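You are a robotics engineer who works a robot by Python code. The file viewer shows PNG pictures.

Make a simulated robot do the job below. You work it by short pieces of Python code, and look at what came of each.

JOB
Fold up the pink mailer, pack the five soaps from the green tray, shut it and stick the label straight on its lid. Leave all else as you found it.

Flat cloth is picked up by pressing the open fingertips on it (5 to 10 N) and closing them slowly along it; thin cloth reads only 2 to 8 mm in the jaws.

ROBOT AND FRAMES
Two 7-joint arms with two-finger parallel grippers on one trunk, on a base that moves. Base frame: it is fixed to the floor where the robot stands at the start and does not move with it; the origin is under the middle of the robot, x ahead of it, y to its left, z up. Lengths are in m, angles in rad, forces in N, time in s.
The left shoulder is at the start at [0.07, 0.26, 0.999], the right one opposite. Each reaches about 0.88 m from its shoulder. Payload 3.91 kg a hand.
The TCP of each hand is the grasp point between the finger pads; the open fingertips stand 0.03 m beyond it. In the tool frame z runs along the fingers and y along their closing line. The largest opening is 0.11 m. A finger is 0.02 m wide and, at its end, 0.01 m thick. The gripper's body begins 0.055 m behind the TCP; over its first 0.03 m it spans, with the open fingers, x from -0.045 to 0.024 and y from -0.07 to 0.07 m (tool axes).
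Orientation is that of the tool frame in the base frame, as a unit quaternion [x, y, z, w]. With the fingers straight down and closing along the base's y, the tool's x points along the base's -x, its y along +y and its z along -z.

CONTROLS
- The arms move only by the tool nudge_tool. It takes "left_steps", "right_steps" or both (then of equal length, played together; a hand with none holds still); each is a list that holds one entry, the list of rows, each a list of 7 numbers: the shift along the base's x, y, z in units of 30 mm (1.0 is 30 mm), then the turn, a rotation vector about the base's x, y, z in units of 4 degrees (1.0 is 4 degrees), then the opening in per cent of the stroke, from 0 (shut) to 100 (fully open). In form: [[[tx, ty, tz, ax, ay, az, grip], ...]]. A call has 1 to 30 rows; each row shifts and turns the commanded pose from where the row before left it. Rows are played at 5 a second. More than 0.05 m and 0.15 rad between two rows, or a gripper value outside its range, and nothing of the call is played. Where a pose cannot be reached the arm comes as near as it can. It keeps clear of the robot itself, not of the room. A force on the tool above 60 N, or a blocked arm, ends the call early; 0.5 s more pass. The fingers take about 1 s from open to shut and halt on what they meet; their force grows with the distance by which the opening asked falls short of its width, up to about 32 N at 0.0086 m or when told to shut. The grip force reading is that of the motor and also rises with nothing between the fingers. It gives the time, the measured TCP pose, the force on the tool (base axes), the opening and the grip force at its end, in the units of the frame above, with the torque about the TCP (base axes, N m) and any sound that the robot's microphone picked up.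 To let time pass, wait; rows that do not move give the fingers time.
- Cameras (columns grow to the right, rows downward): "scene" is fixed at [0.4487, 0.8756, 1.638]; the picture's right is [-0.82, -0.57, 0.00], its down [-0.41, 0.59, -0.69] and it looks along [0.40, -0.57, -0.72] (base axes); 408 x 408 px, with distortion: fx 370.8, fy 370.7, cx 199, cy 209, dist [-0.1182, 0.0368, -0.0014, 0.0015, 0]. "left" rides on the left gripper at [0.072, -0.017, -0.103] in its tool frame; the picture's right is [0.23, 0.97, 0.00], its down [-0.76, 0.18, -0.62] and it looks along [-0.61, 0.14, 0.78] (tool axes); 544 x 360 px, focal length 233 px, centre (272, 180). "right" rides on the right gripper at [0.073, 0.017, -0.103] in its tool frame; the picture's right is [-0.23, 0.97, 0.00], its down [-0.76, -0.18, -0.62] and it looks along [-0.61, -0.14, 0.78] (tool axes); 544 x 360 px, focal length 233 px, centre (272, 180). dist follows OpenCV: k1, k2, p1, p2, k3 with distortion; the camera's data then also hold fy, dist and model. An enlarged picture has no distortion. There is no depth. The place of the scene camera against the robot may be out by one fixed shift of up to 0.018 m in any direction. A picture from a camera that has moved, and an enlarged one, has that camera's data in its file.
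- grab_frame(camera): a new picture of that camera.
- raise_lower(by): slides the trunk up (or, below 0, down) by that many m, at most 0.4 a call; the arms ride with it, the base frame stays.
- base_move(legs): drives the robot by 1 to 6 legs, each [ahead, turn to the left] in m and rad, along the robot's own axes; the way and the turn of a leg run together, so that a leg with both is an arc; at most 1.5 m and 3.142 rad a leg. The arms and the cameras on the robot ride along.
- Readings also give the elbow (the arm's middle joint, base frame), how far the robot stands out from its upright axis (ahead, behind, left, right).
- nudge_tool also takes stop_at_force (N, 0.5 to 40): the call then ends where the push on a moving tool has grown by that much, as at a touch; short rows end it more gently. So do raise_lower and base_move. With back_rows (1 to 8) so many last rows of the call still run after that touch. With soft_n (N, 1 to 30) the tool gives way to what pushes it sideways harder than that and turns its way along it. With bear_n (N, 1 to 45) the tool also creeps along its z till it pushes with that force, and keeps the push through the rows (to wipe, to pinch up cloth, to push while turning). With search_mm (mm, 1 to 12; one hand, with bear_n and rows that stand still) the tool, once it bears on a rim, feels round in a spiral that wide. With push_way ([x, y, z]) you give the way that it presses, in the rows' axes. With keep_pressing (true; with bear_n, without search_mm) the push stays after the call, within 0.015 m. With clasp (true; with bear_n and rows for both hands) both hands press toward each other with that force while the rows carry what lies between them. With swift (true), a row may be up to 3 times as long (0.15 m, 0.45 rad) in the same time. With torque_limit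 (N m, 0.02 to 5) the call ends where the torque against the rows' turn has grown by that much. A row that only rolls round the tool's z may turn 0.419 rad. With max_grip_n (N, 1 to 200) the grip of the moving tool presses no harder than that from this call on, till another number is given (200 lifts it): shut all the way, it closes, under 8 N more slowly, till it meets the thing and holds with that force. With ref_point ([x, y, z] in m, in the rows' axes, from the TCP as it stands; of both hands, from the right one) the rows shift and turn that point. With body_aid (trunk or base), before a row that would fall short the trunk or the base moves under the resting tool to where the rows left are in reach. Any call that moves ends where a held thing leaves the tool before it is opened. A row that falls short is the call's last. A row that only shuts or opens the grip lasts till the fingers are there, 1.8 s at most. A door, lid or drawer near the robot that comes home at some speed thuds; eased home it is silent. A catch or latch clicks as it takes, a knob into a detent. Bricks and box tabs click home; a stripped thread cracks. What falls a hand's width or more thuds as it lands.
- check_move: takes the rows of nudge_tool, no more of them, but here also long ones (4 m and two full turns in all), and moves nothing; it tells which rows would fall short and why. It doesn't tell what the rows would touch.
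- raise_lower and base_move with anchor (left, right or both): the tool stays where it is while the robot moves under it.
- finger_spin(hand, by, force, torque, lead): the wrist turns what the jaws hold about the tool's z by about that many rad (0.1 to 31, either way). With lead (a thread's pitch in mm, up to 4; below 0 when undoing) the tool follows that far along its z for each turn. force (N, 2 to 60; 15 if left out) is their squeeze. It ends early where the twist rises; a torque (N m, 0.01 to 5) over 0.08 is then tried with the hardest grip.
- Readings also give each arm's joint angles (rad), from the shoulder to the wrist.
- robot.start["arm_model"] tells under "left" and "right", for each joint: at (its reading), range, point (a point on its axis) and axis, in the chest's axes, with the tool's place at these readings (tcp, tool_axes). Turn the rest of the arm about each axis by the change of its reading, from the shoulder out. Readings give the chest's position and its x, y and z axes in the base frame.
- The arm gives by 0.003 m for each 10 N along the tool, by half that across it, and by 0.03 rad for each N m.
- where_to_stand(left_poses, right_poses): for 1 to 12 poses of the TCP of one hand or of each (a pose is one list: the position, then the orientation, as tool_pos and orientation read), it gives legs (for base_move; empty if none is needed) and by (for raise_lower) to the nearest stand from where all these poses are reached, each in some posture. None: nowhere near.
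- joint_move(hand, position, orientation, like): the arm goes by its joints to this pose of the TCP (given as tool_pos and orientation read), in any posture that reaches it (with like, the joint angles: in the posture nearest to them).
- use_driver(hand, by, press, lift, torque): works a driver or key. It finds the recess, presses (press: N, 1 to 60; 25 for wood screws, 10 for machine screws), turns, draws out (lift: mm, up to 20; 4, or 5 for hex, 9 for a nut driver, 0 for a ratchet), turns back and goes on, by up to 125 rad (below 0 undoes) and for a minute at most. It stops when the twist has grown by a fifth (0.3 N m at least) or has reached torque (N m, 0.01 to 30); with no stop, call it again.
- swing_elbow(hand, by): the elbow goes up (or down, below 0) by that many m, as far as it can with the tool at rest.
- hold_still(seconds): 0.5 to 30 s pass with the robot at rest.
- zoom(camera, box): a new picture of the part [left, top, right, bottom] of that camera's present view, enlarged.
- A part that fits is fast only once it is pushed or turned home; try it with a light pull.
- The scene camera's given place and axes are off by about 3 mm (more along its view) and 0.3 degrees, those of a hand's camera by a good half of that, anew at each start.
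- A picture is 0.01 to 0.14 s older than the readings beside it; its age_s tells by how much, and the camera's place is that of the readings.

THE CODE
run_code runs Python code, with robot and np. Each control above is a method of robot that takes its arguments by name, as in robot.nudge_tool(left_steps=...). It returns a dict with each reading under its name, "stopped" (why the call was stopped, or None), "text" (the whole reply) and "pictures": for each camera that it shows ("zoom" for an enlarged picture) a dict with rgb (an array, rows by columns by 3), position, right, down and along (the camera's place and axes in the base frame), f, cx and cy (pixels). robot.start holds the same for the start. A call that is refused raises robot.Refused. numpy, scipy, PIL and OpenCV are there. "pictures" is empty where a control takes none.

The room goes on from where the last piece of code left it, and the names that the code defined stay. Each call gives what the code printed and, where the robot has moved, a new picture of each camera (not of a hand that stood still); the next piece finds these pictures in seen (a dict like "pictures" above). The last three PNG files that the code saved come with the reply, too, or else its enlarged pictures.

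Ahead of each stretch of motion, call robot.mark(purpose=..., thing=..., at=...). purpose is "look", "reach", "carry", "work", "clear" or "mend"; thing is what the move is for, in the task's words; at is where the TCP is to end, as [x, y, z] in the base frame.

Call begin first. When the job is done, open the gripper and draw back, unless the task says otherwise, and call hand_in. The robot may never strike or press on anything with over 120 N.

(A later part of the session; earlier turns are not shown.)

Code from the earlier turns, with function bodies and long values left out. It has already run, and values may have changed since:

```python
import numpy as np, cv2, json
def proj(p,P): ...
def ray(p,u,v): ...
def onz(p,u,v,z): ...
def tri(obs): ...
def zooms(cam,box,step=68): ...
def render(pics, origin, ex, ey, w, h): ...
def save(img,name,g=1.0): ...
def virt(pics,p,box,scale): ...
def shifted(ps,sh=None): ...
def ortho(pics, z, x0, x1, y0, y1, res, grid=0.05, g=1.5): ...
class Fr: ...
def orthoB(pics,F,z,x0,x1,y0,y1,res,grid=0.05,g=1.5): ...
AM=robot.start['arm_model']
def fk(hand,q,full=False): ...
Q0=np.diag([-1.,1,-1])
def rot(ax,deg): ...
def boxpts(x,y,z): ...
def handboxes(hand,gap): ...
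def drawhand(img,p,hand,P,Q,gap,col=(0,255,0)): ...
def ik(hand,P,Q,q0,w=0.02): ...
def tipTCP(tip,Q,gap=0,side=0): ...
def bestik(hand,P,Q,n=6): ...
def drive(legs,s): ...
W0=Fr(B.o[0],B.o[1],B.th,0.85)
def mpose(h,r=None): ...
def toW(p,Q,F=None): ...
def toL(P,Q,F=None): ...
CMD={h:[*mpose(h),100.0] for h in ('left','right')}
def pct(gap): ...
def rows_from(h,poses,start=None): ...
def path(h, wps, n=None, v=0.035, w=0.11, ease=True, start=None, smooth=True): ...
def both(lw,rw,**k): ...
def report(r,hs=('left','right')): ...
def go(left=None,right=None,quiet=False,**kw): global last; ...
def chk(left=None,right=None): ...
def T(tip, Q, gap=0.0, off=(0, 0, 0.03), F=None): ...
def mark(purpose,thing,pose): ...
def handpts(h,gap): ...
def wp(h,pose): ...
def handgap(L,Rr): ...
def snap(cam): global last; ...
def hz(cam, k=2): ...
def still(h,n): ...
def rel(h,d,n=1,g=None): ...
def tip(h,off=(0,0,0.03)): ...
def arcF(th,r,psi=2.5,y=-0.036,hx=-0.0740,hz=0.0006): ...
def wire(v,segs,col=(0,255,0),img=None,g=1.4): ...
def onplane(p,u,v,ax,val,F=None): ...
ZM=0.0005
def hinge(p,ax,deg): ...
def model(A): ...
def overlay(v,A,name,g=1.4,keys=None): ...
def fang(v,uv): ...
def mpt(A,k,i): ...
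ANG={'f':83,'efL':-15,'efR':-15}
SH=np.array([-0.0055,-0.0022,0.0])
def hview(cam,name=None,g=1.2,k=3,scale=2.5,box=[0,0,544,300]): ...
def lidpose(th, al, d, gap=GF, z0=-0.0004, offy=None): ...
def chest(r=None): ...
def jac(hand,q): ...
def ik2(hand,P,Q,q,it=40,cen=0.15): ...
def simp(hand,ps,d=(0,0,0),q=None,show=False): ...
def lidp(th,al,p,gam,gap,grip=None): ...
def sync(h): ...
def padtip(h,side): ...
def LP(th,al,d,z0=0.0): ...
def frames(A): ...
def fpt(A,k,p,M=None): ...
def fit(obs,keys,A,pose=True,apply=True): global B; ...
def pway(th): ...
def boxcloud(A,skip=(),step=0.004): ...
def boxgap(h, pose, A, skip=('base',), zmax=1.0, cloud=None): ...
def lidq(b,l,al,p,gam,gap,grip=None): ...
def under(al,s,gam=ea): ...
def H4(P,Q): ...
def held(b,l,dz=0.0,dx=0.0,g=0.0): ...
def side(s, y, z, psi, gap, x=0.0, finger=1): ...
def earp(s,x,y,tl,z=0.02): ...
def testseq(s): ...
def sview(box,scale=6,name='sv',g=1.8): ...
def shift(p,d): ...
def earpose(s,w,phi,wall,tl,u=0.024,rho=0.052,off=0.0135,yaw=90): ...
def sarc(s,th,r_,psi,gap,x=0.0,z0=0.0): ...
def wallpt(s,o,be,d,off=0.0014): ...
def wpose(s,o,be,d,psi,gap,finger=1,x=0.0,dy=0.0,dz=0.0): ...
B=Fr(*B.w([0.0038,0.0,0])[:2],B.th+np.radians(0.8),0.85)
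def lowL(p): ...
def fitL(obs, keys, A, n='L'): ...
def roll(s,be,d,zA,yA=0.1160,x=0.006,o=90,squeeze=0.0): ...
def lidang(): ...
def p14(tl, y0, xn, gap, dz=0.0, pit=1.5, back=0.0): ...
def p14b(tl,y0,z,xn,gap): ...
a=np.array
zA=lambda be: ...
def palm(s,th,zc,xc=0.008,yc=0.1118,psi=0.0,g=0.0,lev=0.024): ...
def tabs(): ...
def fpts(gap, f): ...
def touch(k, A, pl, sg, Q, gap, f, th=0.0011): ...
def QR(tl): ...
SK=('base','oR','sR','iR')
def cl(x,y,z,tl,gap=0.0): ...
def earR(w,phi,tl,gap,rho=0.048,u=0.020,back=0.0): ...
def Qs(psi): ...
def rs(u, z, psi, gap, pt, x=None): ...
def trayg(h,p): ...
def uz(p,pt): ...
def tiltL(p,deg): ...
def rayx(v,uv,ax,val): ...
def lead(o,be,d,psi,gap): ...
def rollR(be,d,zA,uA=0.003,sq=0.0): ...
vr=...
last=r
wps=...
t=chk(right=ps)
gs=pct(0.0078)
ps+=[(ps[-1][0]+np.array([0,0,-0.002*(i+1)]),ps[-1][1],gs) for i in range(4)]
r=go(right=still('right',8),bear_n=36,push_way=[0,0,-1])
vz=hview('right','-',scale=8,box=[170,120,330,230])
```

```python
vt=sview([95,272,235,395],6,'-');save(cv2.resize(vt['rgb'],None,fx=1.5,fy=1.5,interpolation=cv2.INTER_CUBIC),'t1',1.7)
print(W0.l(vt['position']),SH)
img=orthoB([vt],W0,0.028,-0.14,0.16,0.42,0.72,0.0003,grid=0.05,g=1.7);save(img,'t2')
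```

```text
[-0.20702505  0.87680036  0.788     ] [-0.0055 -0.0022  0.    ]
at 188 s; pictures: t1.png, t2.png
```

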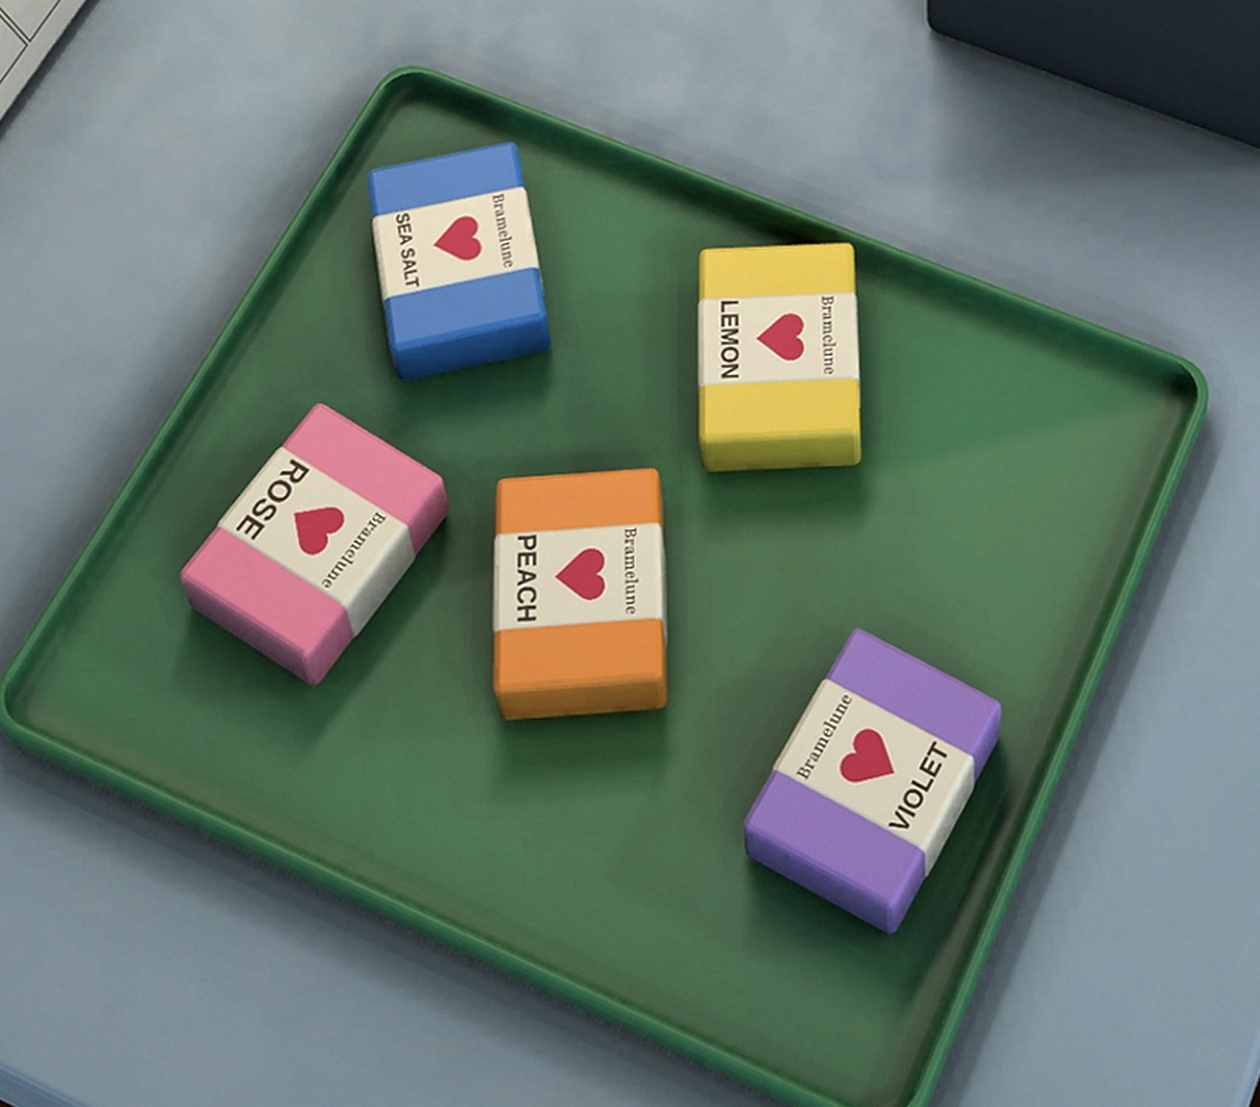

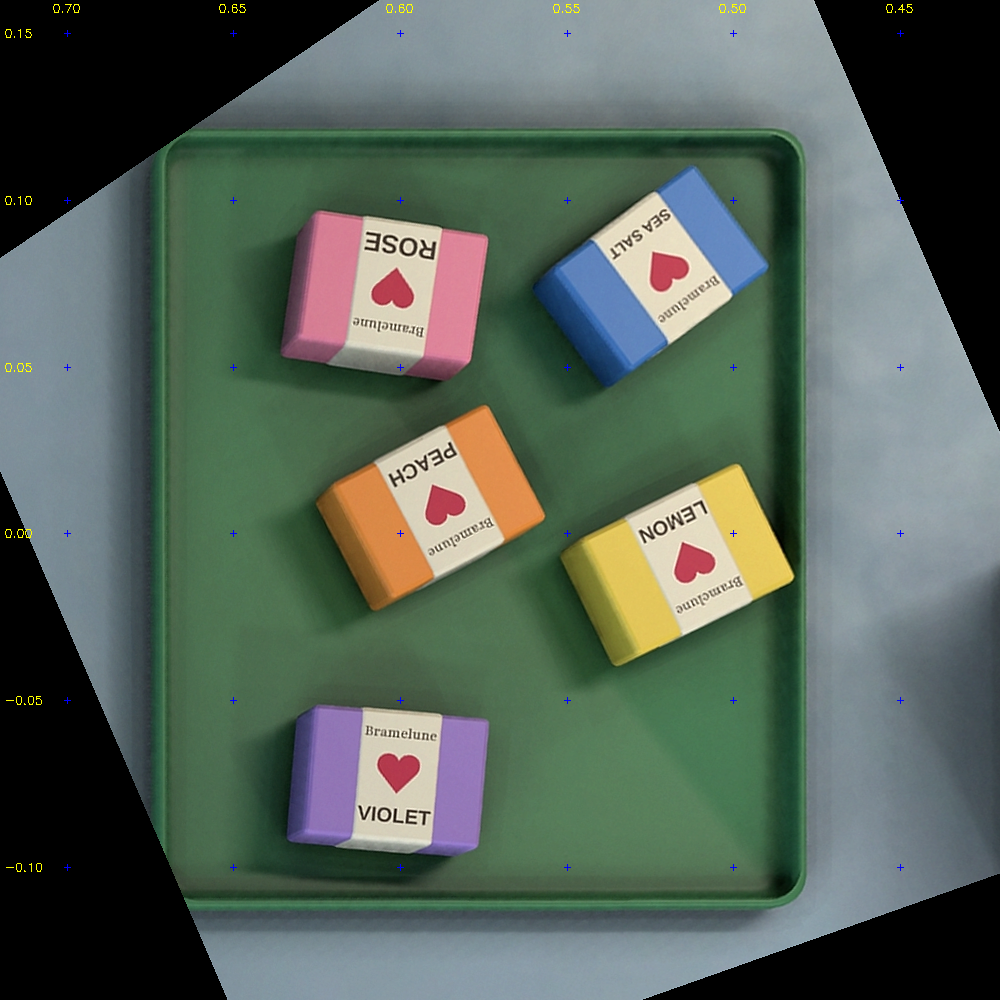

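```python
cam=W0.l(vt['position'])
def px2w(u,v_,z=0.025):
    p=np.array([0.16-v_*0.0003,0.72-u*0.0003,0.028]);return cam+(p-cam)*(z-cam[2])/(p[2]-cam[2])
SO={}
for nm,cs in dict(rose=[(316,210),(489,234),(471,363),(298,338)],salt=[(551,268),(693,166),(770,265),(627,371)],peach=[(333,486),(485,405),(546,519),(393,600)],lemon=[(581,540),(738,463),(795,578),(638,655)],violet=[(315,705),(490,719),(480,849),(306,836)]).items():
    Pw=np.array([px2w(*c) for c in cs]);c=Pw.mean(0);L_=(Pw[0]-Pw[1]+Pw[3]-Pw[2])/2;Wd=(Pw[0]-Pw[3]+Pw[1]-Pw[2])/2
    ang=(np.degrees(np.arctan2(-L_[0],L_[1]))+np.degrees(np.arctan2(Wd[1],Wd[0])))/2
    SO[nm]=[c[0],c[1],ang];print(nm,c.round(4),round(ang,1),round(np.linalg.norm(L_),4),round(np.linalg.norm(Wd),4))
def pick(nm,z,gap):
    x,y,ang=SO[nm];yaw=ang if nm in('rose','violet') else ang-90
    return T([x,y,z],rot('z',yaw)@Q0,gap,F=W0)
PL=dict(lemon=(0.031,-0.058),peach=(0.031,0.0),salt=(0.031,0.058),violet=(-0.026,-0.041),rose=(-0.026,0.041))
def place(nm,z,gap,dx=0,dy=0): return T([PL[nm][0]+dx,PL[nm][1]+dy,z],Q0,gap)
ANG.update(oR=90,sR=90,iR=90,efR=90,ebR=90,f=85,b=88,l=-23)
for nm in PL:
    gp=0.065 if nm in('rose','violet') else 0.05
    print(nm,simp('left',[pick(nm,0.1,gp),pick(nm,0.01,gp)])[:2],simp('left',[place(nm,0.1,gp),place(nm,0.01,gp)])[:2],boxgap('left',place(nm,0.009,gp),ANG))
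def flapq(s,th,phi,sp=0.098,h=0.036,gap=0.03,b=None):
    # tips at sp along the lid, h out on the dust flap; th: lid angle from shut
    b=ANG['b'] if b is None else b;n='L' if s>0 else 'R'
    A=dict(ANG,b=b,l=180-th-b);A['d'+n]=phi;M=frames(A)['d'+n]
    p=(M@np.r_[0.1425+sp,s*(0.104+h),ZM,1])[:3]
    zt=-M[:3,0];xt=s*M[:3,1];Q=np.c_[xt,np.cross(zt,xt),zt]
    return T(p,Q,gap),A
for h,s in (('left',1),('right',-1)):
    ps=[flapq(s,115,0,0.16)[0],flapq(s,115,0)[0],flapq(s,105,50)[0],flapq(s,90,97)[0],flapq(s,60,97)[0],flapq(s,38,97)[0]]
    for dz in (0,-0.1,-0.2):
        print(h,dz,[simp(h,path(h,[p]),d=(0,0,dz))[:2] for p in ps[:2]],simp(h,path(h,ps),d=(0,0,dz))[:2])
```

```text
rose [0.0752 0.6009 0.025 ] -8.0 0.0526 0.0391
salt [0.0809 0.5205 0.025 ] 36.6 0.0531 0.0382
peach [0.0101 0.5871 0.025 ] 28.0 0.052 0.0389
lemon [-0.0069  0.5122  0.025 ] 26.2 0.0527 0.0387
violet [-0.0726  0.5996  0.025 ] -4.3 0.0527 0.0394
lemon (np.float64(0.0), np.float64(0.45)) (np.float64(0.0), np.float64(0.061)) (11, 5)
peach (np.float64(0.0), np.float64(0.48)) (np.float64(0.0), np.float64(0.093)) (17, 9)
salt (np.float64(0.0), np.float64(0.437)) (np.float64(0.0), np.float64(0.117)) (11, 1)
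violet (np.float64(0.0), np.float64(0.442)) (np.float64(0.0), np.float64(0.0)) (20, 5)
rose (np.float64(0.0), np.float64(0.38)) (np.float64(0.0), np.float64(0.001)) (21, 1)
left 0 [(np.float64(0.0681), np.float64(0.0)), (np.float64(0.0418), np.float64(0.0))] (np.float64(0.0694), np.float64(0.0))
left -0.1 [(np.float64(0.0604), np.float64(0.0)), (np.float64(0.0338), np.float64(0.0))] (np.float64(0.0741), np.float64(0.0))
left -0.2 [(np.float64(0.0638), np.float64(0.0)), (np.float64(0.0437), np.float64(0.0))] (np.float64(0.1063), np.float64(0.0))
right 0 [(np.float64(0.0395), np.float64(0.0)), (np.float64(0.0191), np.float64(0.0))] (np.float64(0.0529), np.float64(0.0))
right -0.1 [(np.float64(0.2548), np.float64(0.0)), (np.float64(0.2308), np.float64(0.0))] (np.float64(0.2115), np.float64(0.0))
right -0.2 [(np.float64(0.5937), np.float64(0.0)), (np.float64(0.5157), np.float64(0.0))] (np.float64(0.453), np.float64(0.0))
at 188 s; pictures: none, as the robot has not moved
```

```python
print(np.round(AM['left']['range'],2).tolist());print(np.round(AM['right']['range'],2).tolist())
PT=20
def pick(nm,z,gap,pt=None):
    pt=PT if pt is None else pt
    x,y,ang=SO[nm];yaw=ang if nm in('rose','violet') else ang-90
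    return T([x,y,z],rot('z',yaw)@rot('y',-pt)@Q0,gap,(0,0,0.022),F=W0)
def place(nm,z,gap,pt=None): return T([PL[nm][0],PL[nm][1],z],rot('y',-(PT if pt is None else pt))@Q0,gap,(0,0,0.022))
for pt in (0,10,15,20):
  for nm in ('lemon','violet','rose','salt'):
    gp=0.065 if nm in('rose','violet') else 0.05
    s1_=simp('left',path('left',[pick(nm,0.11,gp,pt),pick(nm,0.017,gp,pt)]))
    s2_=simp('left',path('left',[place(nm,0.11,gp,pt),place(nm,0.017,gp,pt)],start=pick(nm,0.11,gp,pt)),q=s1_[2])
    print(pt,nm,s1_[:2],s2_[:2],s2_[2].round(2),boxgap('left',place(nm,0.017,gp,pt),ANG))
```

```text
[[-1.15, 2.97], [-0.4, 2.57], [-2.57, 2.57], [0.03, 2.51], [-1.47, 1.47], [-2.01, 2.01], [-3.0, 3.0]]
[[-1.15, 2.97], [-0.4, 2.57], [-2.57, 2.57], [0.03, 2.51], [-1.47, 1.47], [-2.01, 2.01], [-3.0, 3.0]]
0 lemon (np.float64(0.0), np.float64(0.314)) (np.float64(0.0), np.float64(0.116)) [ 1.02 -0.27 -1.5   0.64 -1.25 -0.48  2.33] (11, 5)
0 violet (np.float64(0.0), np.float64(0.353)) (np.float64(0.0045), np.float64(0.0)) [ 1.   -0.12 -1.59  1.08 -1.33 -0.52  2.66] (20, 5)
0 rose (np.float64(0.0), np.float64(0.303)) (np.float64(0.0), np.float64(0.0)) [ 1.04  0.09 -1.67  1.33 -1.29 -0.47  2.72] (21, 1)
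0 salt (np.float64(0.0), np.float64(0.317)) (np.float64(0.0), np.float64(0.171)) [ 1.08  0.07 -1.65  1.1  -1.24 -0.38  2.51] (11, 1)
10 lemon (np.float64(0.0), np.float64(0.428)) (np.float64(0.0), np.float64(0.093)) [ 0.9  -0.16 -1.34  0.93 -1.21 -0.85  2.34] (11, 5)
10 violet (np.float64(0.0), np.float64(0.444)) (np.float64(0.0208), np.float64(0.0)) [ 0.88 -0.07 -1.47  1.23 -1.35 -0.85  2.67] (20, 6)
10 rose (np.float64(0.0), np.float64(0.418)) (np.float64(0.0136), np.float64(0.0)) [ 0.94  0.14 -1.58  1.46 -1.31 -0.76  2.74] (20, 2)
10 salt (np.float64(0.0), np.float64(0.404)) (np.float64(0.0), np.float64(0.123)) [ 0.97  0.15 -1.51  1.28 -1.23 -0.7   2.51] (11, 1)
15 lemon (np.float64(0.0), np.float64(0.499)) (np.float64(0.0), np.float64(0.074)) [ 0.81 -0.12 -1.26  1.05 -1.15 -1.03  2.26] (11, 6)
15 violet (np.float64(0.0), np.float64(0.434)) (np.float64(0.027), np.float64(0.0)) [ 0.78 -0.05 -1.36  1.29 -1.35 -1.05  2.6 ] (18, 8)
15 rose (np.float64(0.0), np.float64(0.507)) (np.float64(0.0201), np.float64(0.0)) [ 0.87  0.16 -1.49  1.51 -1.33 -0.93  2.71] (18, 8)
15 salt (np.float64(0.0), np.float64(0.46)) (np.float64(0.0), np.float64(0.085)) [ 0.89  0.18 -1.43  1.36 -1.21 -0.86  2.45] (11, 2)
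20 lemon (np.float64(0.0), np.float64(0.511)) (np.float64(0.0), np.float64(0.048)) [ 0.74 -0.08 -1.23  1.15 -1.02 -1.16  2.14] (10, 6)
20 violet (np.float64(0.0), np.float64(0.427)) (np.float64(0.0318), np.float64(0.0)) [ 0.63 -0.02 -1.19  1.36 -1.23 -1.3   2.35] (12, 8)
20 rose (np.float64(0.0), np.float64(0.609)) (np.float64(0.025), np.float64(0.0)) [ 0.74  0.18 -1.34  1.55 -1.32 -1.13  2.58] (12, 8)
20 salt (np.float64(0.0), np.float64(0.526)) (np.float64(0.0), np.float64(0.054)) [ 0.8   0.2  -1.33  1.42 -1.14 -1.02  2.34] (10, 2)
at 188 s; pictures: none, as the robot has not moved
```

```python
PT=0
def pick(nm,z,gap):
    x,y,ang=SO[nm];yaw=ang if nm in('rose','violet') else ang-90
    return T([x,y,z],rot('z',yaw)@Q0,gap,F=W0)
def place(nm,z,gap,yaw=0,dx=0,dy=0): return T([PL[nm][0]+dx,PL[nm][1]+dy,z],rot('z',yaw)@Q0,gap)
sync('left');sync('right')
L1=(CMD['left'][0],CMD['left'][1],pct(0.028));R1=(CMD['right'][0],CMD['right'][1],pct(0.028))
lw=[shift(L1,(-0.004,0,0.045)),T([0.0,0.118,0.098],rot('z',-8)@rot('y',-22)@Q0,0.035),T([-0.01,0.25,0.125],rot('z',-25)@rot('y',-10)@Q0,0.045),T([-0.015,0.44,0.115],rot('z',-55)@Q0,0.06,F=W0),pick('lemon',0.075,0.064)]
rw=[shift(R1,(-0.004,0,0.05)),T([-0.002,-0.122,0.105],rot('x',6)@rot('y',-30)@Q0,0.03),T([-0.005,-0.215,0.14],rot('x',25)@rot('y',-20)@Q0,0.03)]
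psl=[L1]+path('left',lw,v=0.04,w=0.12,start=L1)
psr=[R1]+path('right',rw,v=0.025,w=0.1,start=R1);psr+=[psr[-1]]*(len(psl)-len(psr))
print(len(psl),len(psr),simp('left',psl)[:2],simp('right',psr)[:2])
print([boxgap('left',p,ANG)[0] for p in psl[:10]],[boxgap('right',p,ANG)[0] for p in psr[:10]],[trayg('right',p)[0] for p in psr[:12]])
chk(left=psl,right=psr)
for nm in ('lemon','violet','rose'):
    chk(left=[lw[1],lw[2],pick(nm,0.1,0.05),pick(nm,0.01,0.05),pick(nm,0.1,0.05),place(nm,0.105,0.05,-15,dy=0.1),place(nm,0.095,0.05,-8),place(nm,0.05,0.05),place(nm,0.009,0.05)])
```

```text
16 16 (np.float64(0.0557), np.float64(0.0)) (np.float64(0.0), np.float64(0.042))
[0, 10, 10, 18, 31, 46, 82, 119, 152, 189] [-1, 10, 10, 10, 22, 37, 51, 66, 84, 100] [167, 167, 167, 168, 164, 156, 142, 124, 103, 87, 80, 80]
right hand would fall short: row 10, 11 (row 10: the arm would meet the robot's body; short by 0.023 m and 0.07 rad; another posture of the arm reaches the last pose; with body_aid the robot looks for a place from which the rows are in reach)
left hand would fall short: row 9 (row 9: the arm would meet the other arm; short by 0.039 m and 0.0 rad; the last pose is in reach with the trunk moved by -0.05 m; with body_aid the robot looks for a place from which the rows are in reach)
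left hand would fall short: row 7, 8, 9 (row 7: the arm would meet the other arm; short by 0.007 m and 0.0 rad; the last pose is in reach with the trunk moved by -0.1 m; with body_aid the robot looks for a place from which the rows are in reach)
every row is in reach
at 188 s; pictures: scene
```

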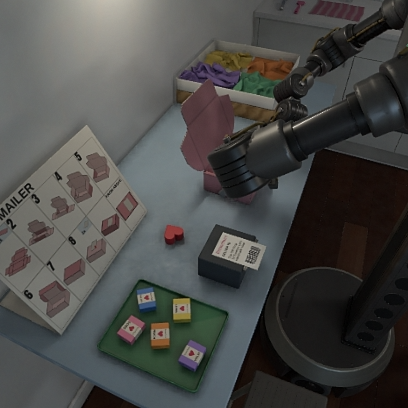

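```python
for tp,ro,pi_,ya in (([0.0,-0.205,0.115],30,28,0),([0.015,-0.21,0.12],28,20,25),([0.02,-0.21,0.12],25,10,45)):
    pk=T(tp,rot('x',ro)@rot('y',-pi_)@rot('z',ya)@Q0,0.03)
    rw=[shift(R1,(-0.004,0,0.05)),T([-0.002,-0.124,0.098],rot('x',8)@rot('y',-32)@Q0,0.03),pk]
    psr=[R1]+path('right',rw,v=0.025,w=0.1,start=R1);psr+=[psr[-1]]*(len(psl)-len(psr))
    print(len(psr),simp('right',psr)[:2],trayg('right',pk),round(handgap(place('lemon',0.009,0.05),pk),3),round(handgap(place('violet',0.09,0.05),pk),3))
    chk(left=psl,right=psr)
```

```text
16 (np.float64(0.0), np.float64(0.027)) (57, 99) 0.074 0.101
every row is in reach
16 (np.float64(0.0), np.float64(0.041)) (52, 108) 0.078 0.104
every row is in reach
16 (np.float64(0.0), np.float64(0.0)) (59, 111) 0.079 0.104
every row is in reach
at 188 s; pictures: scene
```

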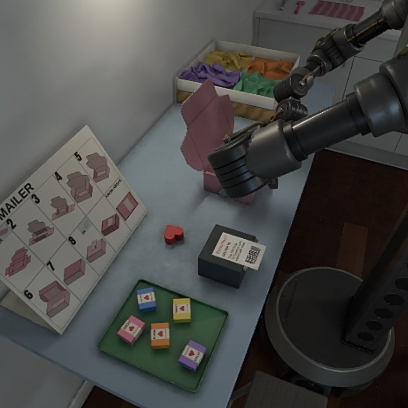

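```python
pk=T([0.02,-0.24,0.125],rot('x',28)@rot('y',-15)@rot('z',35)@Q0,0.03)
rw=[shift(R1,(-0.004,0,0.05)),T([-0.002,-0.124,0.098],rot('x',8)@rot('y',-32)@Q0,0.03),pk]
psr=[R1]+path('right',rw,v=0.025,w=0.1,start=R1);psr+=[psr[-1]]*(len(psl)-len(psr))
print(len(psr),len(psl),min(trayg('right',p)[0] for p in psr))
t=chk(left=psl,right=psr)
if t.startswith('every'):
    robot.mark(purpose='clear',thing='pink mailer',at=[float(x) for x in L1[0]])
    r=go(left=psl[:1],right=psr[:1])
    mark('reach','lemon soap',psl[-1])
    r=go(left=psl[1:],right=psr[1:])
    vl=hview('left','l1');v=sview([140,60,320,250],5,'s1')
```

```text
16 16 47
every row is in reach
L tcp [-0.0007  0.1113  0.0378] err mm [ 1.6 -0.6  1.1] rot err [-0.2  0.2 -0.1] F [-0.1 -1.4  2.5] T [0.03 0.15 0.02] gap 0.0282 0.1 q [ 0.97  0.38 -1.82  1.71 -0.77 -1.1   2.49]
R tcp [-0.0035 -0.1143  0.0363] err mm [ 1.5 -2.6  1.1] rot err [0.5 1.8 0.1] F [-0.6 -1.2  2. ] T [0.04 0.09 0.  ] gap 0.0283 0.1 q [ 0.67  0.4  -1.38  1.72 -0.84 -1.28  2.24]
   None ['t: 190.2', "left joints allow a turn about the tool's z of: [6.109, -3.316]", "right joints allow a turn about the tool's z of: [3.316, -6.283]", 'stops so far: 1, the hardest at 62 N']
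L tcp [-0.0707  0.5159  0.1038] err mm [-3.3 -1.2 -1.2] rot err [-0.9 -0.7 -0. ] F [-0.1 -0.1 -0.6] T [ 0.02  0.05 -0.02] gap 0.0632 0.1 q [ 1.22  1.17 -1.79  1.59 -1.01 -0.13  0.86]
R tcp [ 0.0138 -0.2546  0.1399] err mm [  1.6  -1.  -10.7] rot err [ 0.6 -1.4 -0.3] F [-0.6 -0.4  0.4] T [ 0.01 -0.02 -0.01] gap 0.0299 0.1 q [ 0.42  0.8  -0.57  1.93 -1.2  -0.46  1.56]
   None ['t: 194.5', "left joints allow a turn about the tool's z of: [4.014, -2.269]", "right joints allow a turn about the tool's z of: [1.396, -4.712]", 'stops so far: 1, the hardest at 62 N']
at 194 s; pictures: scene, right, left, l1.png, s1.png
```

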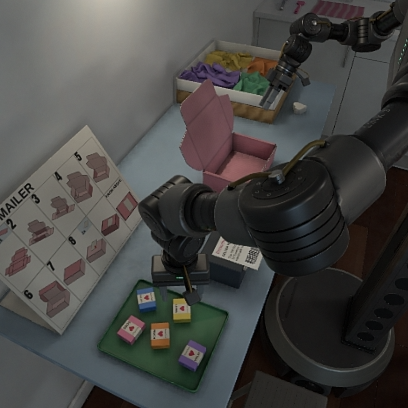

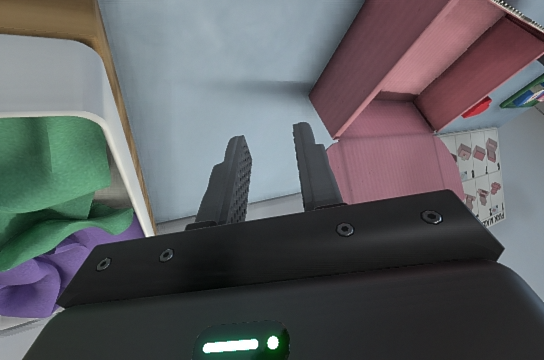

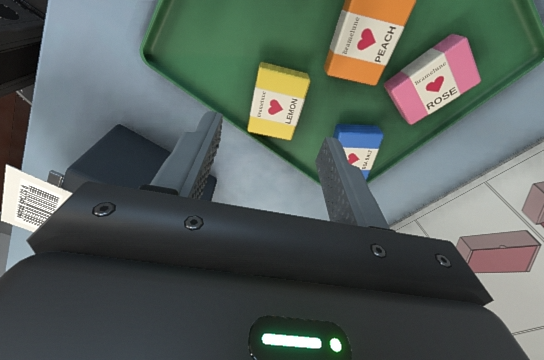

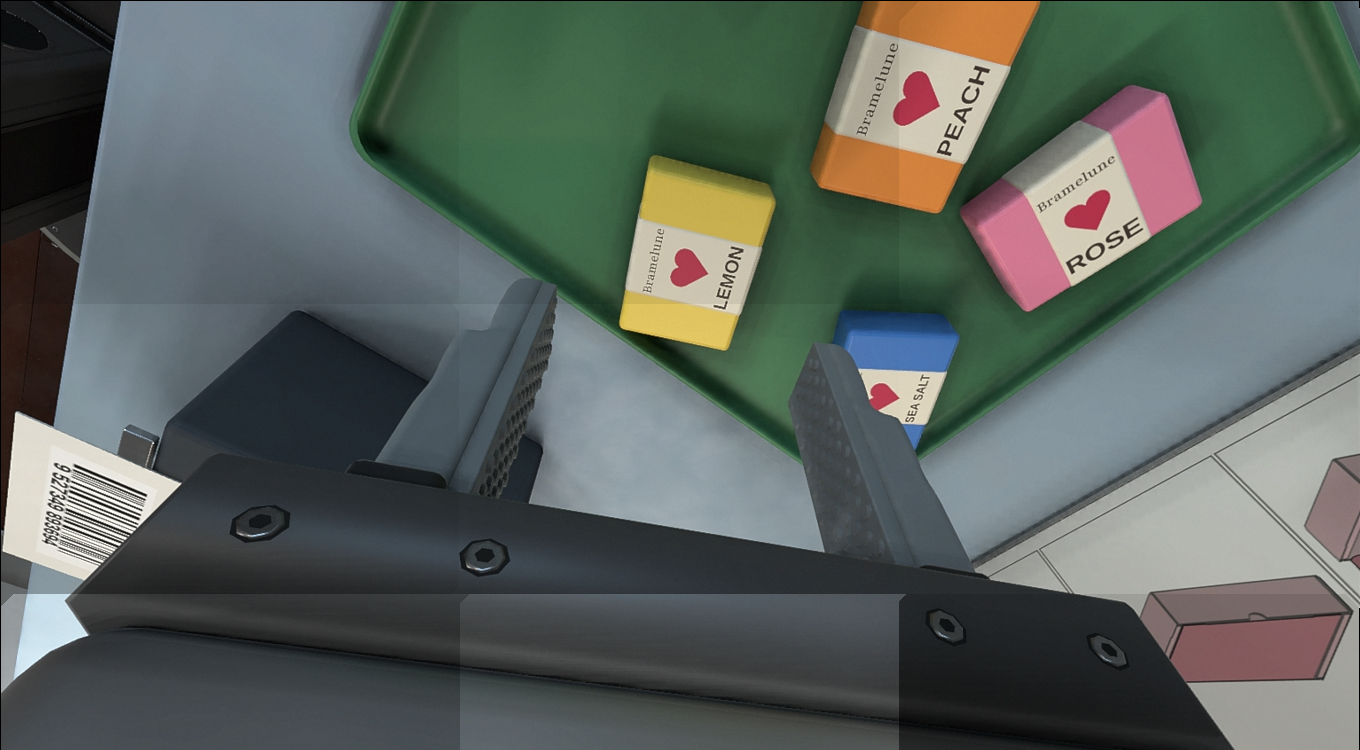

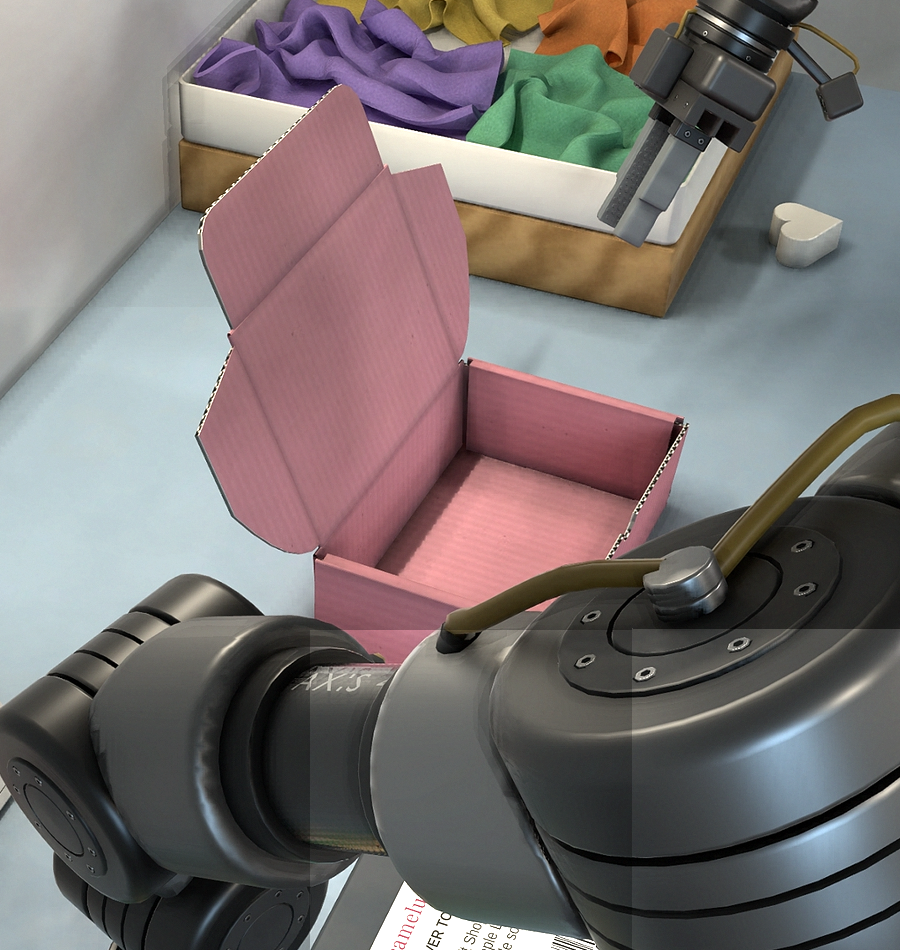

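```python
sync('right')
img=orthoB([vl],W0,0.025,-0.09,0.15,0.44,0.68,0.0003,grid=0.05,g=1.3)
for nm,(x,y,an) in SO.items():
    c=np.array([x,y]);u=np.array([-np.sin(np.radians(an)),np.cos(np.radians(an))]);w_=np.array([u[1],-u[0]])
    pts=np.array([c+a_*0.0263*u+b_*0.0195*w_ for a_,b_ in((1,1),(1,-1),(-1,-1),(-1,1))])
    cv2.polylines(img,[np.c_[(0.68-pts[:,1])/0.0003,(0.15-pts[:,0])/0.0003].round().astype(np.int32)],True,(255,255,255),1)
save(img,'t2')
obs=[(v,a([388,166.]),'l',(0.287,-0.104)),(v,a([229,332.]),'l',(0.287,0.104)),(v,a([440,163.]),'dR',(0.259,-0.163)),(v,a([197,434.]),'dL',(0.259,0.163)),(v,a([315,557.]),'oL',(0.075,0.184,0.0005)),(v,a([471,359.]),'oR',(0.075,-0.184,0.0005)),(v,a([682,419.]),'oR',(-0.075,-0.184,0.0005)),(v,a([687,426.]),'f',(-0.143,-0.112)),(v,a([466,450.]),'base',(0.0735,-0.108,0.003)),(v,a([464,363.]),'b',(0.1425,-0.112)),(v,a([319,548.]),'b',(0.1425,0.112))]
A=fit(obs,['b','l','f'],ANG,pose=True,apply=True)
print(W0.l(B.o),np.degrees(B.th-W0.th));overlay(v,ANG,'o1')
print(W0.l(vl['position']))
```

```text
pose [ 0.28 -0.9  -0.47] {'b': np.float64(86.4), 'l': np.float64(-20.7), 'f': np.float64(86.3)} res mm [-0.6 -0.9 -0.6  0.8  1.8  0.1 -0.6 -0.1  1.1  0.7 -0.  -0.5  2.2  0.5
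  0.4 -1.2 -2.5 -3.6  1.1 -1.4 -2.2  4.4]
[ 0.03026464 -0.00888097  0.        ] -3.8308453628828008
[-0.05693643  0.57007918  0.2051958 ]
at 194 s; pictures: t2.png, o1.png
```

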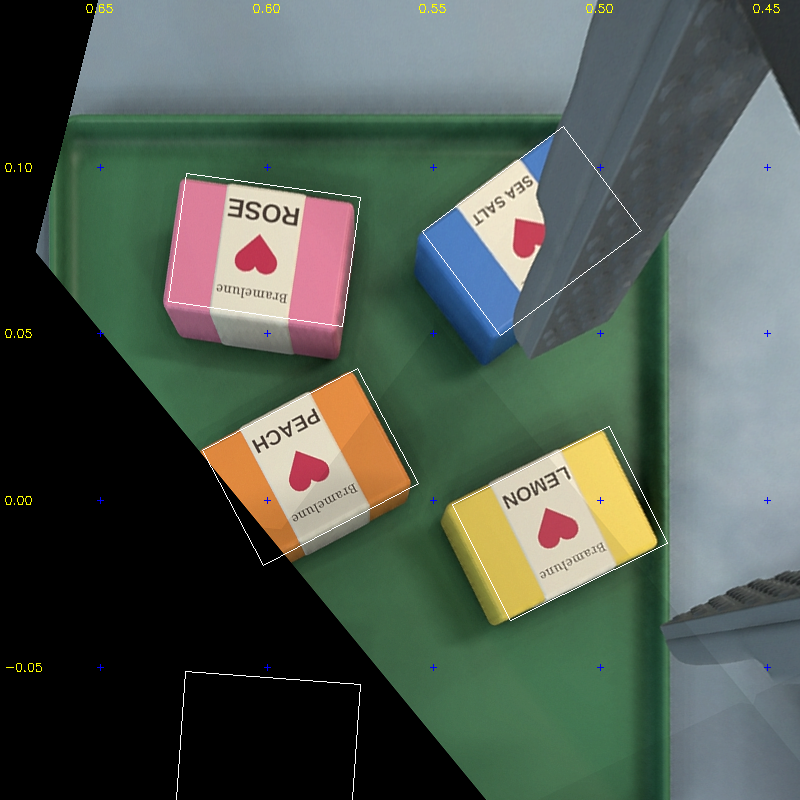

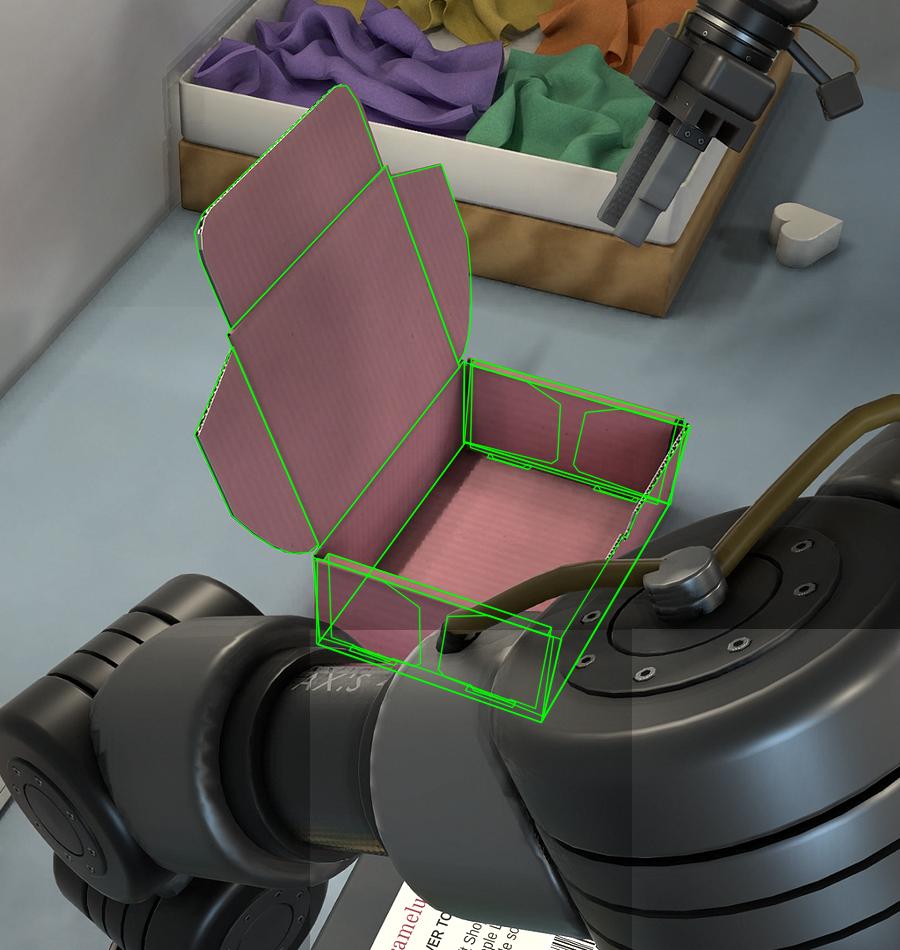

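```python
for nm in SO: SO[nm][0]-=0.0005;SO[nm][1]+=0.001
WID=lambda nm: 0.0527 if nm in('rose','violet') else 0.039
def yawof(nm): return SO[nm][2] if nm in('rose','violet') else SO[nm][2]-90
NAME=dict(lemon='lemon soap',peach='peach soap',salt='sea salt soap',rose='rose soap',violet='violet soap')
def carry(nm,gg):
    y0=yawof(nm);x,y,_=SO[nm]
    return [pick(nm,0.05,gg),T([x*0.8+0.2*0.03,y-0.05,0.10],rot('z',y0*0.9)@Q0,gg,F=W0),T([0.03,0.33,0.118],rot('z',y0*0.55)@Q0,gg,F=W0),place(nm,0.112,gg,min(y0*0.22,-8),dy=0.085),place(nm,0.096,gg,min(y0*0.08,-4),dy=0.014),place(nm,0.058,gg),place(nm,0.0085,gg)]
def back(nm,nx,go_,gn):
    y0=yawof(nx);x,y,_=SO[nx]
    return [place(nm,0.055,go_),place(nm,0.092,go_,-4,dy=0.012),place(nm,0.108,go_,min(y0*0.22,-8),dy=0.085),T([0.025,0.33,0.11],rot('z',y0*0.6)@Q0,gn,F=W0),T([x*0.85+0.15*0.03,y-0.04,0.095],rot('z',y0*0.95)@Q0,gn,F=W0),pick(nx,0.06,gn)]
def pack(nm,nx,op=0.019):
    w_=WID(nm);gn=w_+op;gg=w_-0.005;go_=w_+0.009
    p1=path('left',[pick(nm,0.035,gn),pick(nm,0.0105,gn)],v=0.016,w=0.1)
    pc=pick(nm,0.0105,gg)
    p2=path('left',carry(nm,gg),v=0.043,w=0.12,start=pc)
    p2=p2[:-1]+path('left',[p2[-1]],n=2,ease=False,start=p2[-2])
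    po=place(nm,0.0085,go_)
    p3=path('left',back(nm,nx,go_,WID(nx)+0.019),v=0.045,w=0.12,start=po) if nx else []
    print(len(p1),len(p2),len(p3),'box gaps',min(boxgap('left',p,ANG)[0] for p in p2[-9:]+[po]+p3[:7]))
    t=chk(left=p1[-1:]+p2[1::2]+[p2[-1]]+p3[1::2])
    if not t.startswith('every'): return
    mark('reach',NAME[nm],pc);r=go(left=p1)
    if r['stopped']: return
    r=go(left=[pc]);g_=r['left_finger_gap']
    if r['stopped'] or abs(g_-w_)>0.004: print('GRIP?');return
    mark('carry',NAME[nm],p2[-1]);r=go(left=p2)
    if r['stopped']: return
    mark('clear',NAME[nm],po);r=go(left=[po],quiet=True)
    if nx:
        mark('reach',NAME[nx],p3[-1]);r=go(left=p3)
    return True
ok=pack('lemon','peach')
vl=hview('left','l1');v=sview([180,110,300,210],6,'s1')
```

```text
6 20 19 box gaps 12
every row is in reach
L tcp [-0.0754  0.5155  0.0378] err mm [-3.  -2.9 -2.7] rot err [-0.9 -0.5  0.1] F [ 0.3  0.4 -0.2] T [-0.   -0.03 -0.02] gap 0.0583 0.1 q [ 1.08  1.08 -1.81  1.42 -0.86 -0.12  0.79]
   None ['t: 196.0', "left joints allow a turn about the tool's z of: [4.014, -2.269]", 'stops so far: 1, the hardest at 62 N']
L tcp [-0.0751  0.5155  0.0375] err mm [-2.6 -2.8 -3. ] rot err [-0.9 -0.5  0.1] F [-0.   0.4  1.3] T [ 0.01 -0.04 -0.01] gap 0.0391 18.6 q [ 1.08  1.08 -1.8   1.42 -0.86 -0.12  0.79]
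   None ['t: 196.9', "left joints allow a turn about the tool's z of: [4.014, -2.269]", 'stops so far: 1, the hardest at 62 N']
L tcp [ 0.029  -0.0614  0.0369] err mm [-2.  -3.4 -1.6] rot err [-0.1 -1.1 -0. ] F [-0.1 -1.1  4.5] T [-0.    0.14  0.04] gap 0.0391 18.8 q [ 1.12 -0.28 -1.85  0.78 -1.15 -0.21  2.59]
   None ['t: 201.2', "left joints allow a turn about the tool's z of: [2.443, -1.222]", 'stops so far: 1, the hardest at 62 N']
L tcp [-0.0637  0.5909  0.0876] err mm [-3.2 -3.4 -2.4] rot err [-1.  -0.9  0.2] F [0.5 0.5 0.9] T [-0.01  0.    0.  ] gap 0.0585 0.0 q [ 1.34  1.12 -2.07  1.3  -0.84  0.09  0.73]
   None ['t: 206.7', "left joints allow a turn about the tool's z of: [3.84, -2.443]", 'stops so far: 1, the hardest at 62 N']
at 207 s; pictures: scene, left, l1.png, s1.png
```

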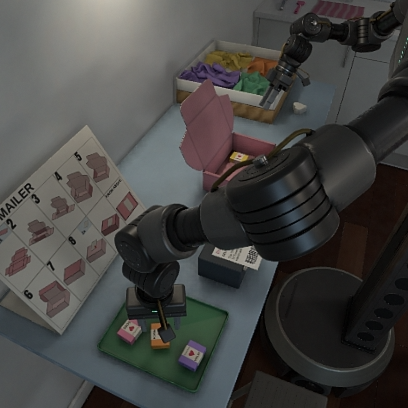

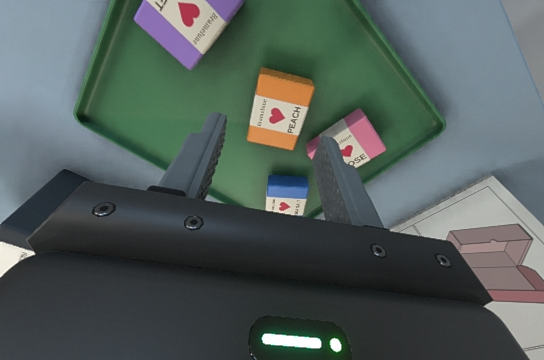

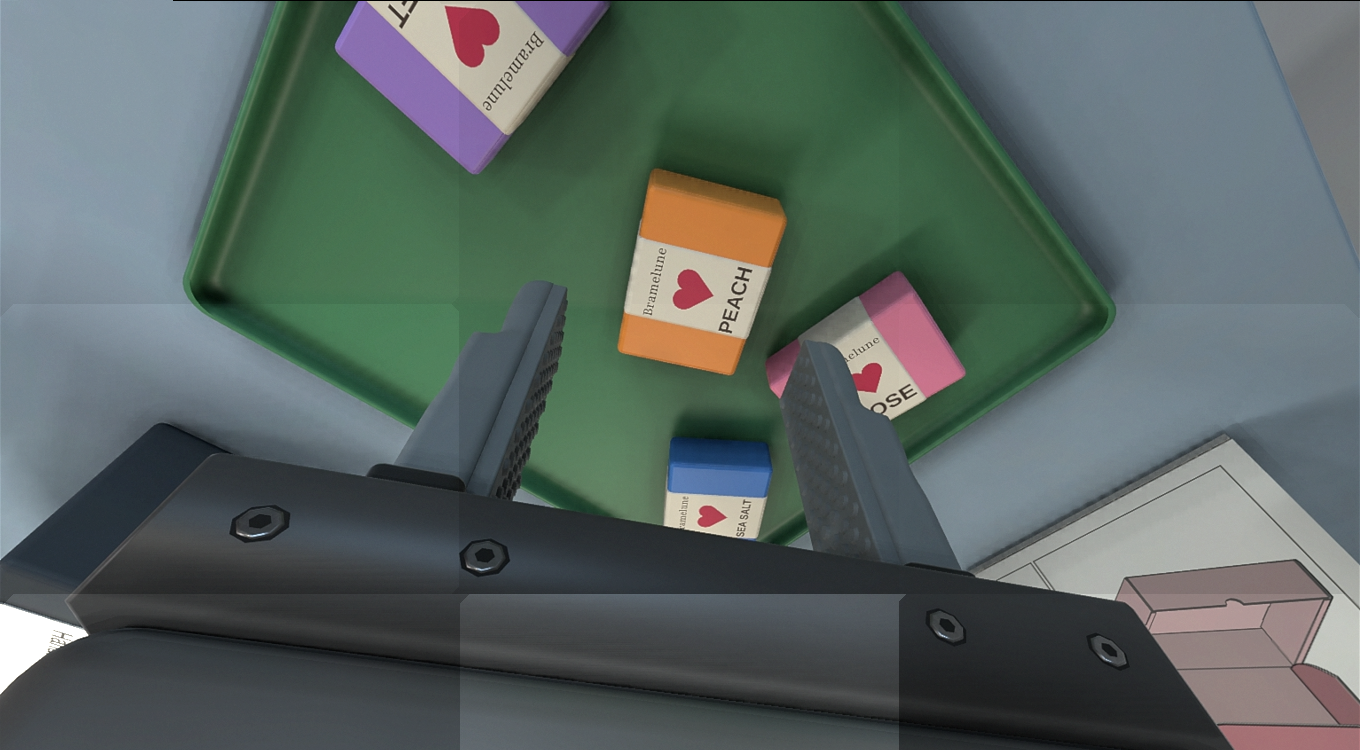

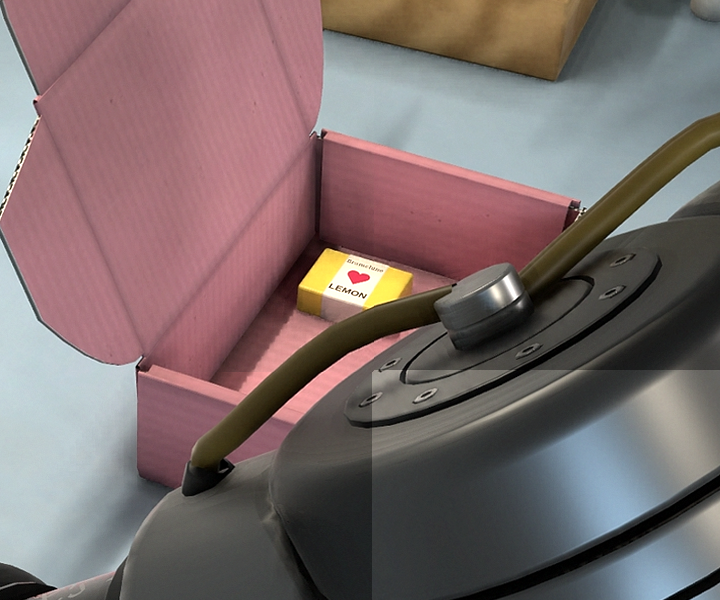

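```python
CMD['left'][0]=CMD['left'][0]+B.R@np.array([-0.0027,-0.003,-0.002])
CMD['left'][1]=rot(B.R[:,0],-0.5)@rot(B.R[:,1],-0.8)@CMD['left'][1]
ok=pack('peach','salt')
if ok: ok=pack('salt','violet')
vl=hview('left','l1');v=sview([180,110,300,210],6,'s1')
```

```text
5 20 16 box gaps 18
every row is in reach
L tcp [-0.0613  0.5934  0.0392] err mm [-0.8 -0.9 -1.3] rot err [-0.3  0.   0.2] F [ 0.1 -0.2 -0.1] T [ 0.    0.02 -0.03] gap 0.0585 0.1 q [ 1.21  1.03 -2.06  1.13 -0.76  0.14  0.71]
   None ['t: 208.1', "left joints allow a turn about the tool's z of: [3.84, -2.618]", 'stops so far: 1, the hardest at 62 N']
L tcp [-0.061   0.5936  0.0397] err mm [-0.5 -0.6 -0.8] rot err [-0.4  0.1  0.2] F [-1.1  0.7 -0.3] T [ 0.02 -0.    0.02] gap 0.0392 19.2 q [ 1.21  1.03 -2.06  1.13 -0.76  0.14  0.71]
   None ['t: 209.3', "left joints allow a turn about the tool's z of: [3.84, -2.618]", 'stops so far: 1, the hardest at 62 N']
L tcp [ 0.0323 -0.0004  0.0377] err mm [ 1.3 -0.4 -0.8] rot err [-0.5 -0.3 -0.2] F [-0.2 -0.2  0. ] T [-0.   -0.01  0.03] gap 0.0392 19.3 q [ 1.16 -0.1  -1.86  1.01 -1.14 -0.22  2.63]
   None ['t: 213.8', "left joints allow a turn about the tool's z of: [6.109, -1.396]", 'stops so far: 1, the hardest at 62 N']
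L tcp [0.0142 0.5326 0.088 ] err mm [-0.3  0.  -2. ] rot err [-0.1  0.2  0. ] F [-0.3 -0.5 -0.6] T [0.03 0.02 0.  ] gap 0.0581 0.1 q [ 1.34  0.9  -2.03  1.14 -0.93  0.12  0.96]
   None ['t: 218.3', "left joints allow a turn about the tool's z of: [4.189, -2.269]", 'stops so far: 1, the hardest at 62 N']
5 18 17 box gaps 12
every row is in reach
L tcp [0.0151 0.5333 0.0387] err mm [ 0.6  0.7 -1.8] rot err [-0.   0.2  0.1] F [-0.5 -0.   0.8] T [-0.01 -0.03 -0.04] gap 0.0581 0.1 q [ 1.22  0.82 -2.02  0.99 -0.84  0.16  0.93]
   None ['t: 219.7', "left joints allow a turn about the tool's z of: [4.189, -2.443]", 'stops so far: 1, the hardest at 62 N']
L tcp [0.0155 0.5326 0.0397] err mm [ 0.9  0.1 -0.8] rot err [0.1 0.1 0.1] F [-0.1  0.   0.5] T [-0.03  0.01 -0.01] gap 0.0392 19.5 q [ 1.22  0.82 -2.02  0.99 -0.84  0.16  0.93]
   None ['t: 221.0', "left joints allow a turn about the tool's z of: [4.189, -2.443]", 'stops so far: 1, the hardest at 62 N']
L tcp [0.0298 0.0601 0.04  ] err mm [-1.2  2.1  1.5] rot err [-0.2 -0.1  0.1] F [0.4 1.3 2.9] T [-0.01  0.09 -0.01] gap 0.0392 19.2 q [ 1.18  0.06 -1.86  1.17 -1.13 -0.24  2.63]
   None ['t: 225.0', "left joints allow a turn about the tool's z of: [5.934, -0.698]", 'stops so far: 1, the hardest at 62 N']
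L tcp [-0.1438  0.6008  0.0892] err mm [ 0.1 -0.4 -0.8] rot err [-0.2  0.   0.1] F [0.8 0.6 0. ] T [-0.03 -0.02 -0.01] gap 0.0713 0.1 q [ 1.16  1.33 -1.86  1.5  -0.87 -0.05  1.67]
   None ['t: 229.3', "left joints allow a turn about the tool's z of: [4.712, -1.396]", 'stops so far: 1, the hardest at 62 N']
at 229 s; pictures: scene, left, l1.png, s1.png
```

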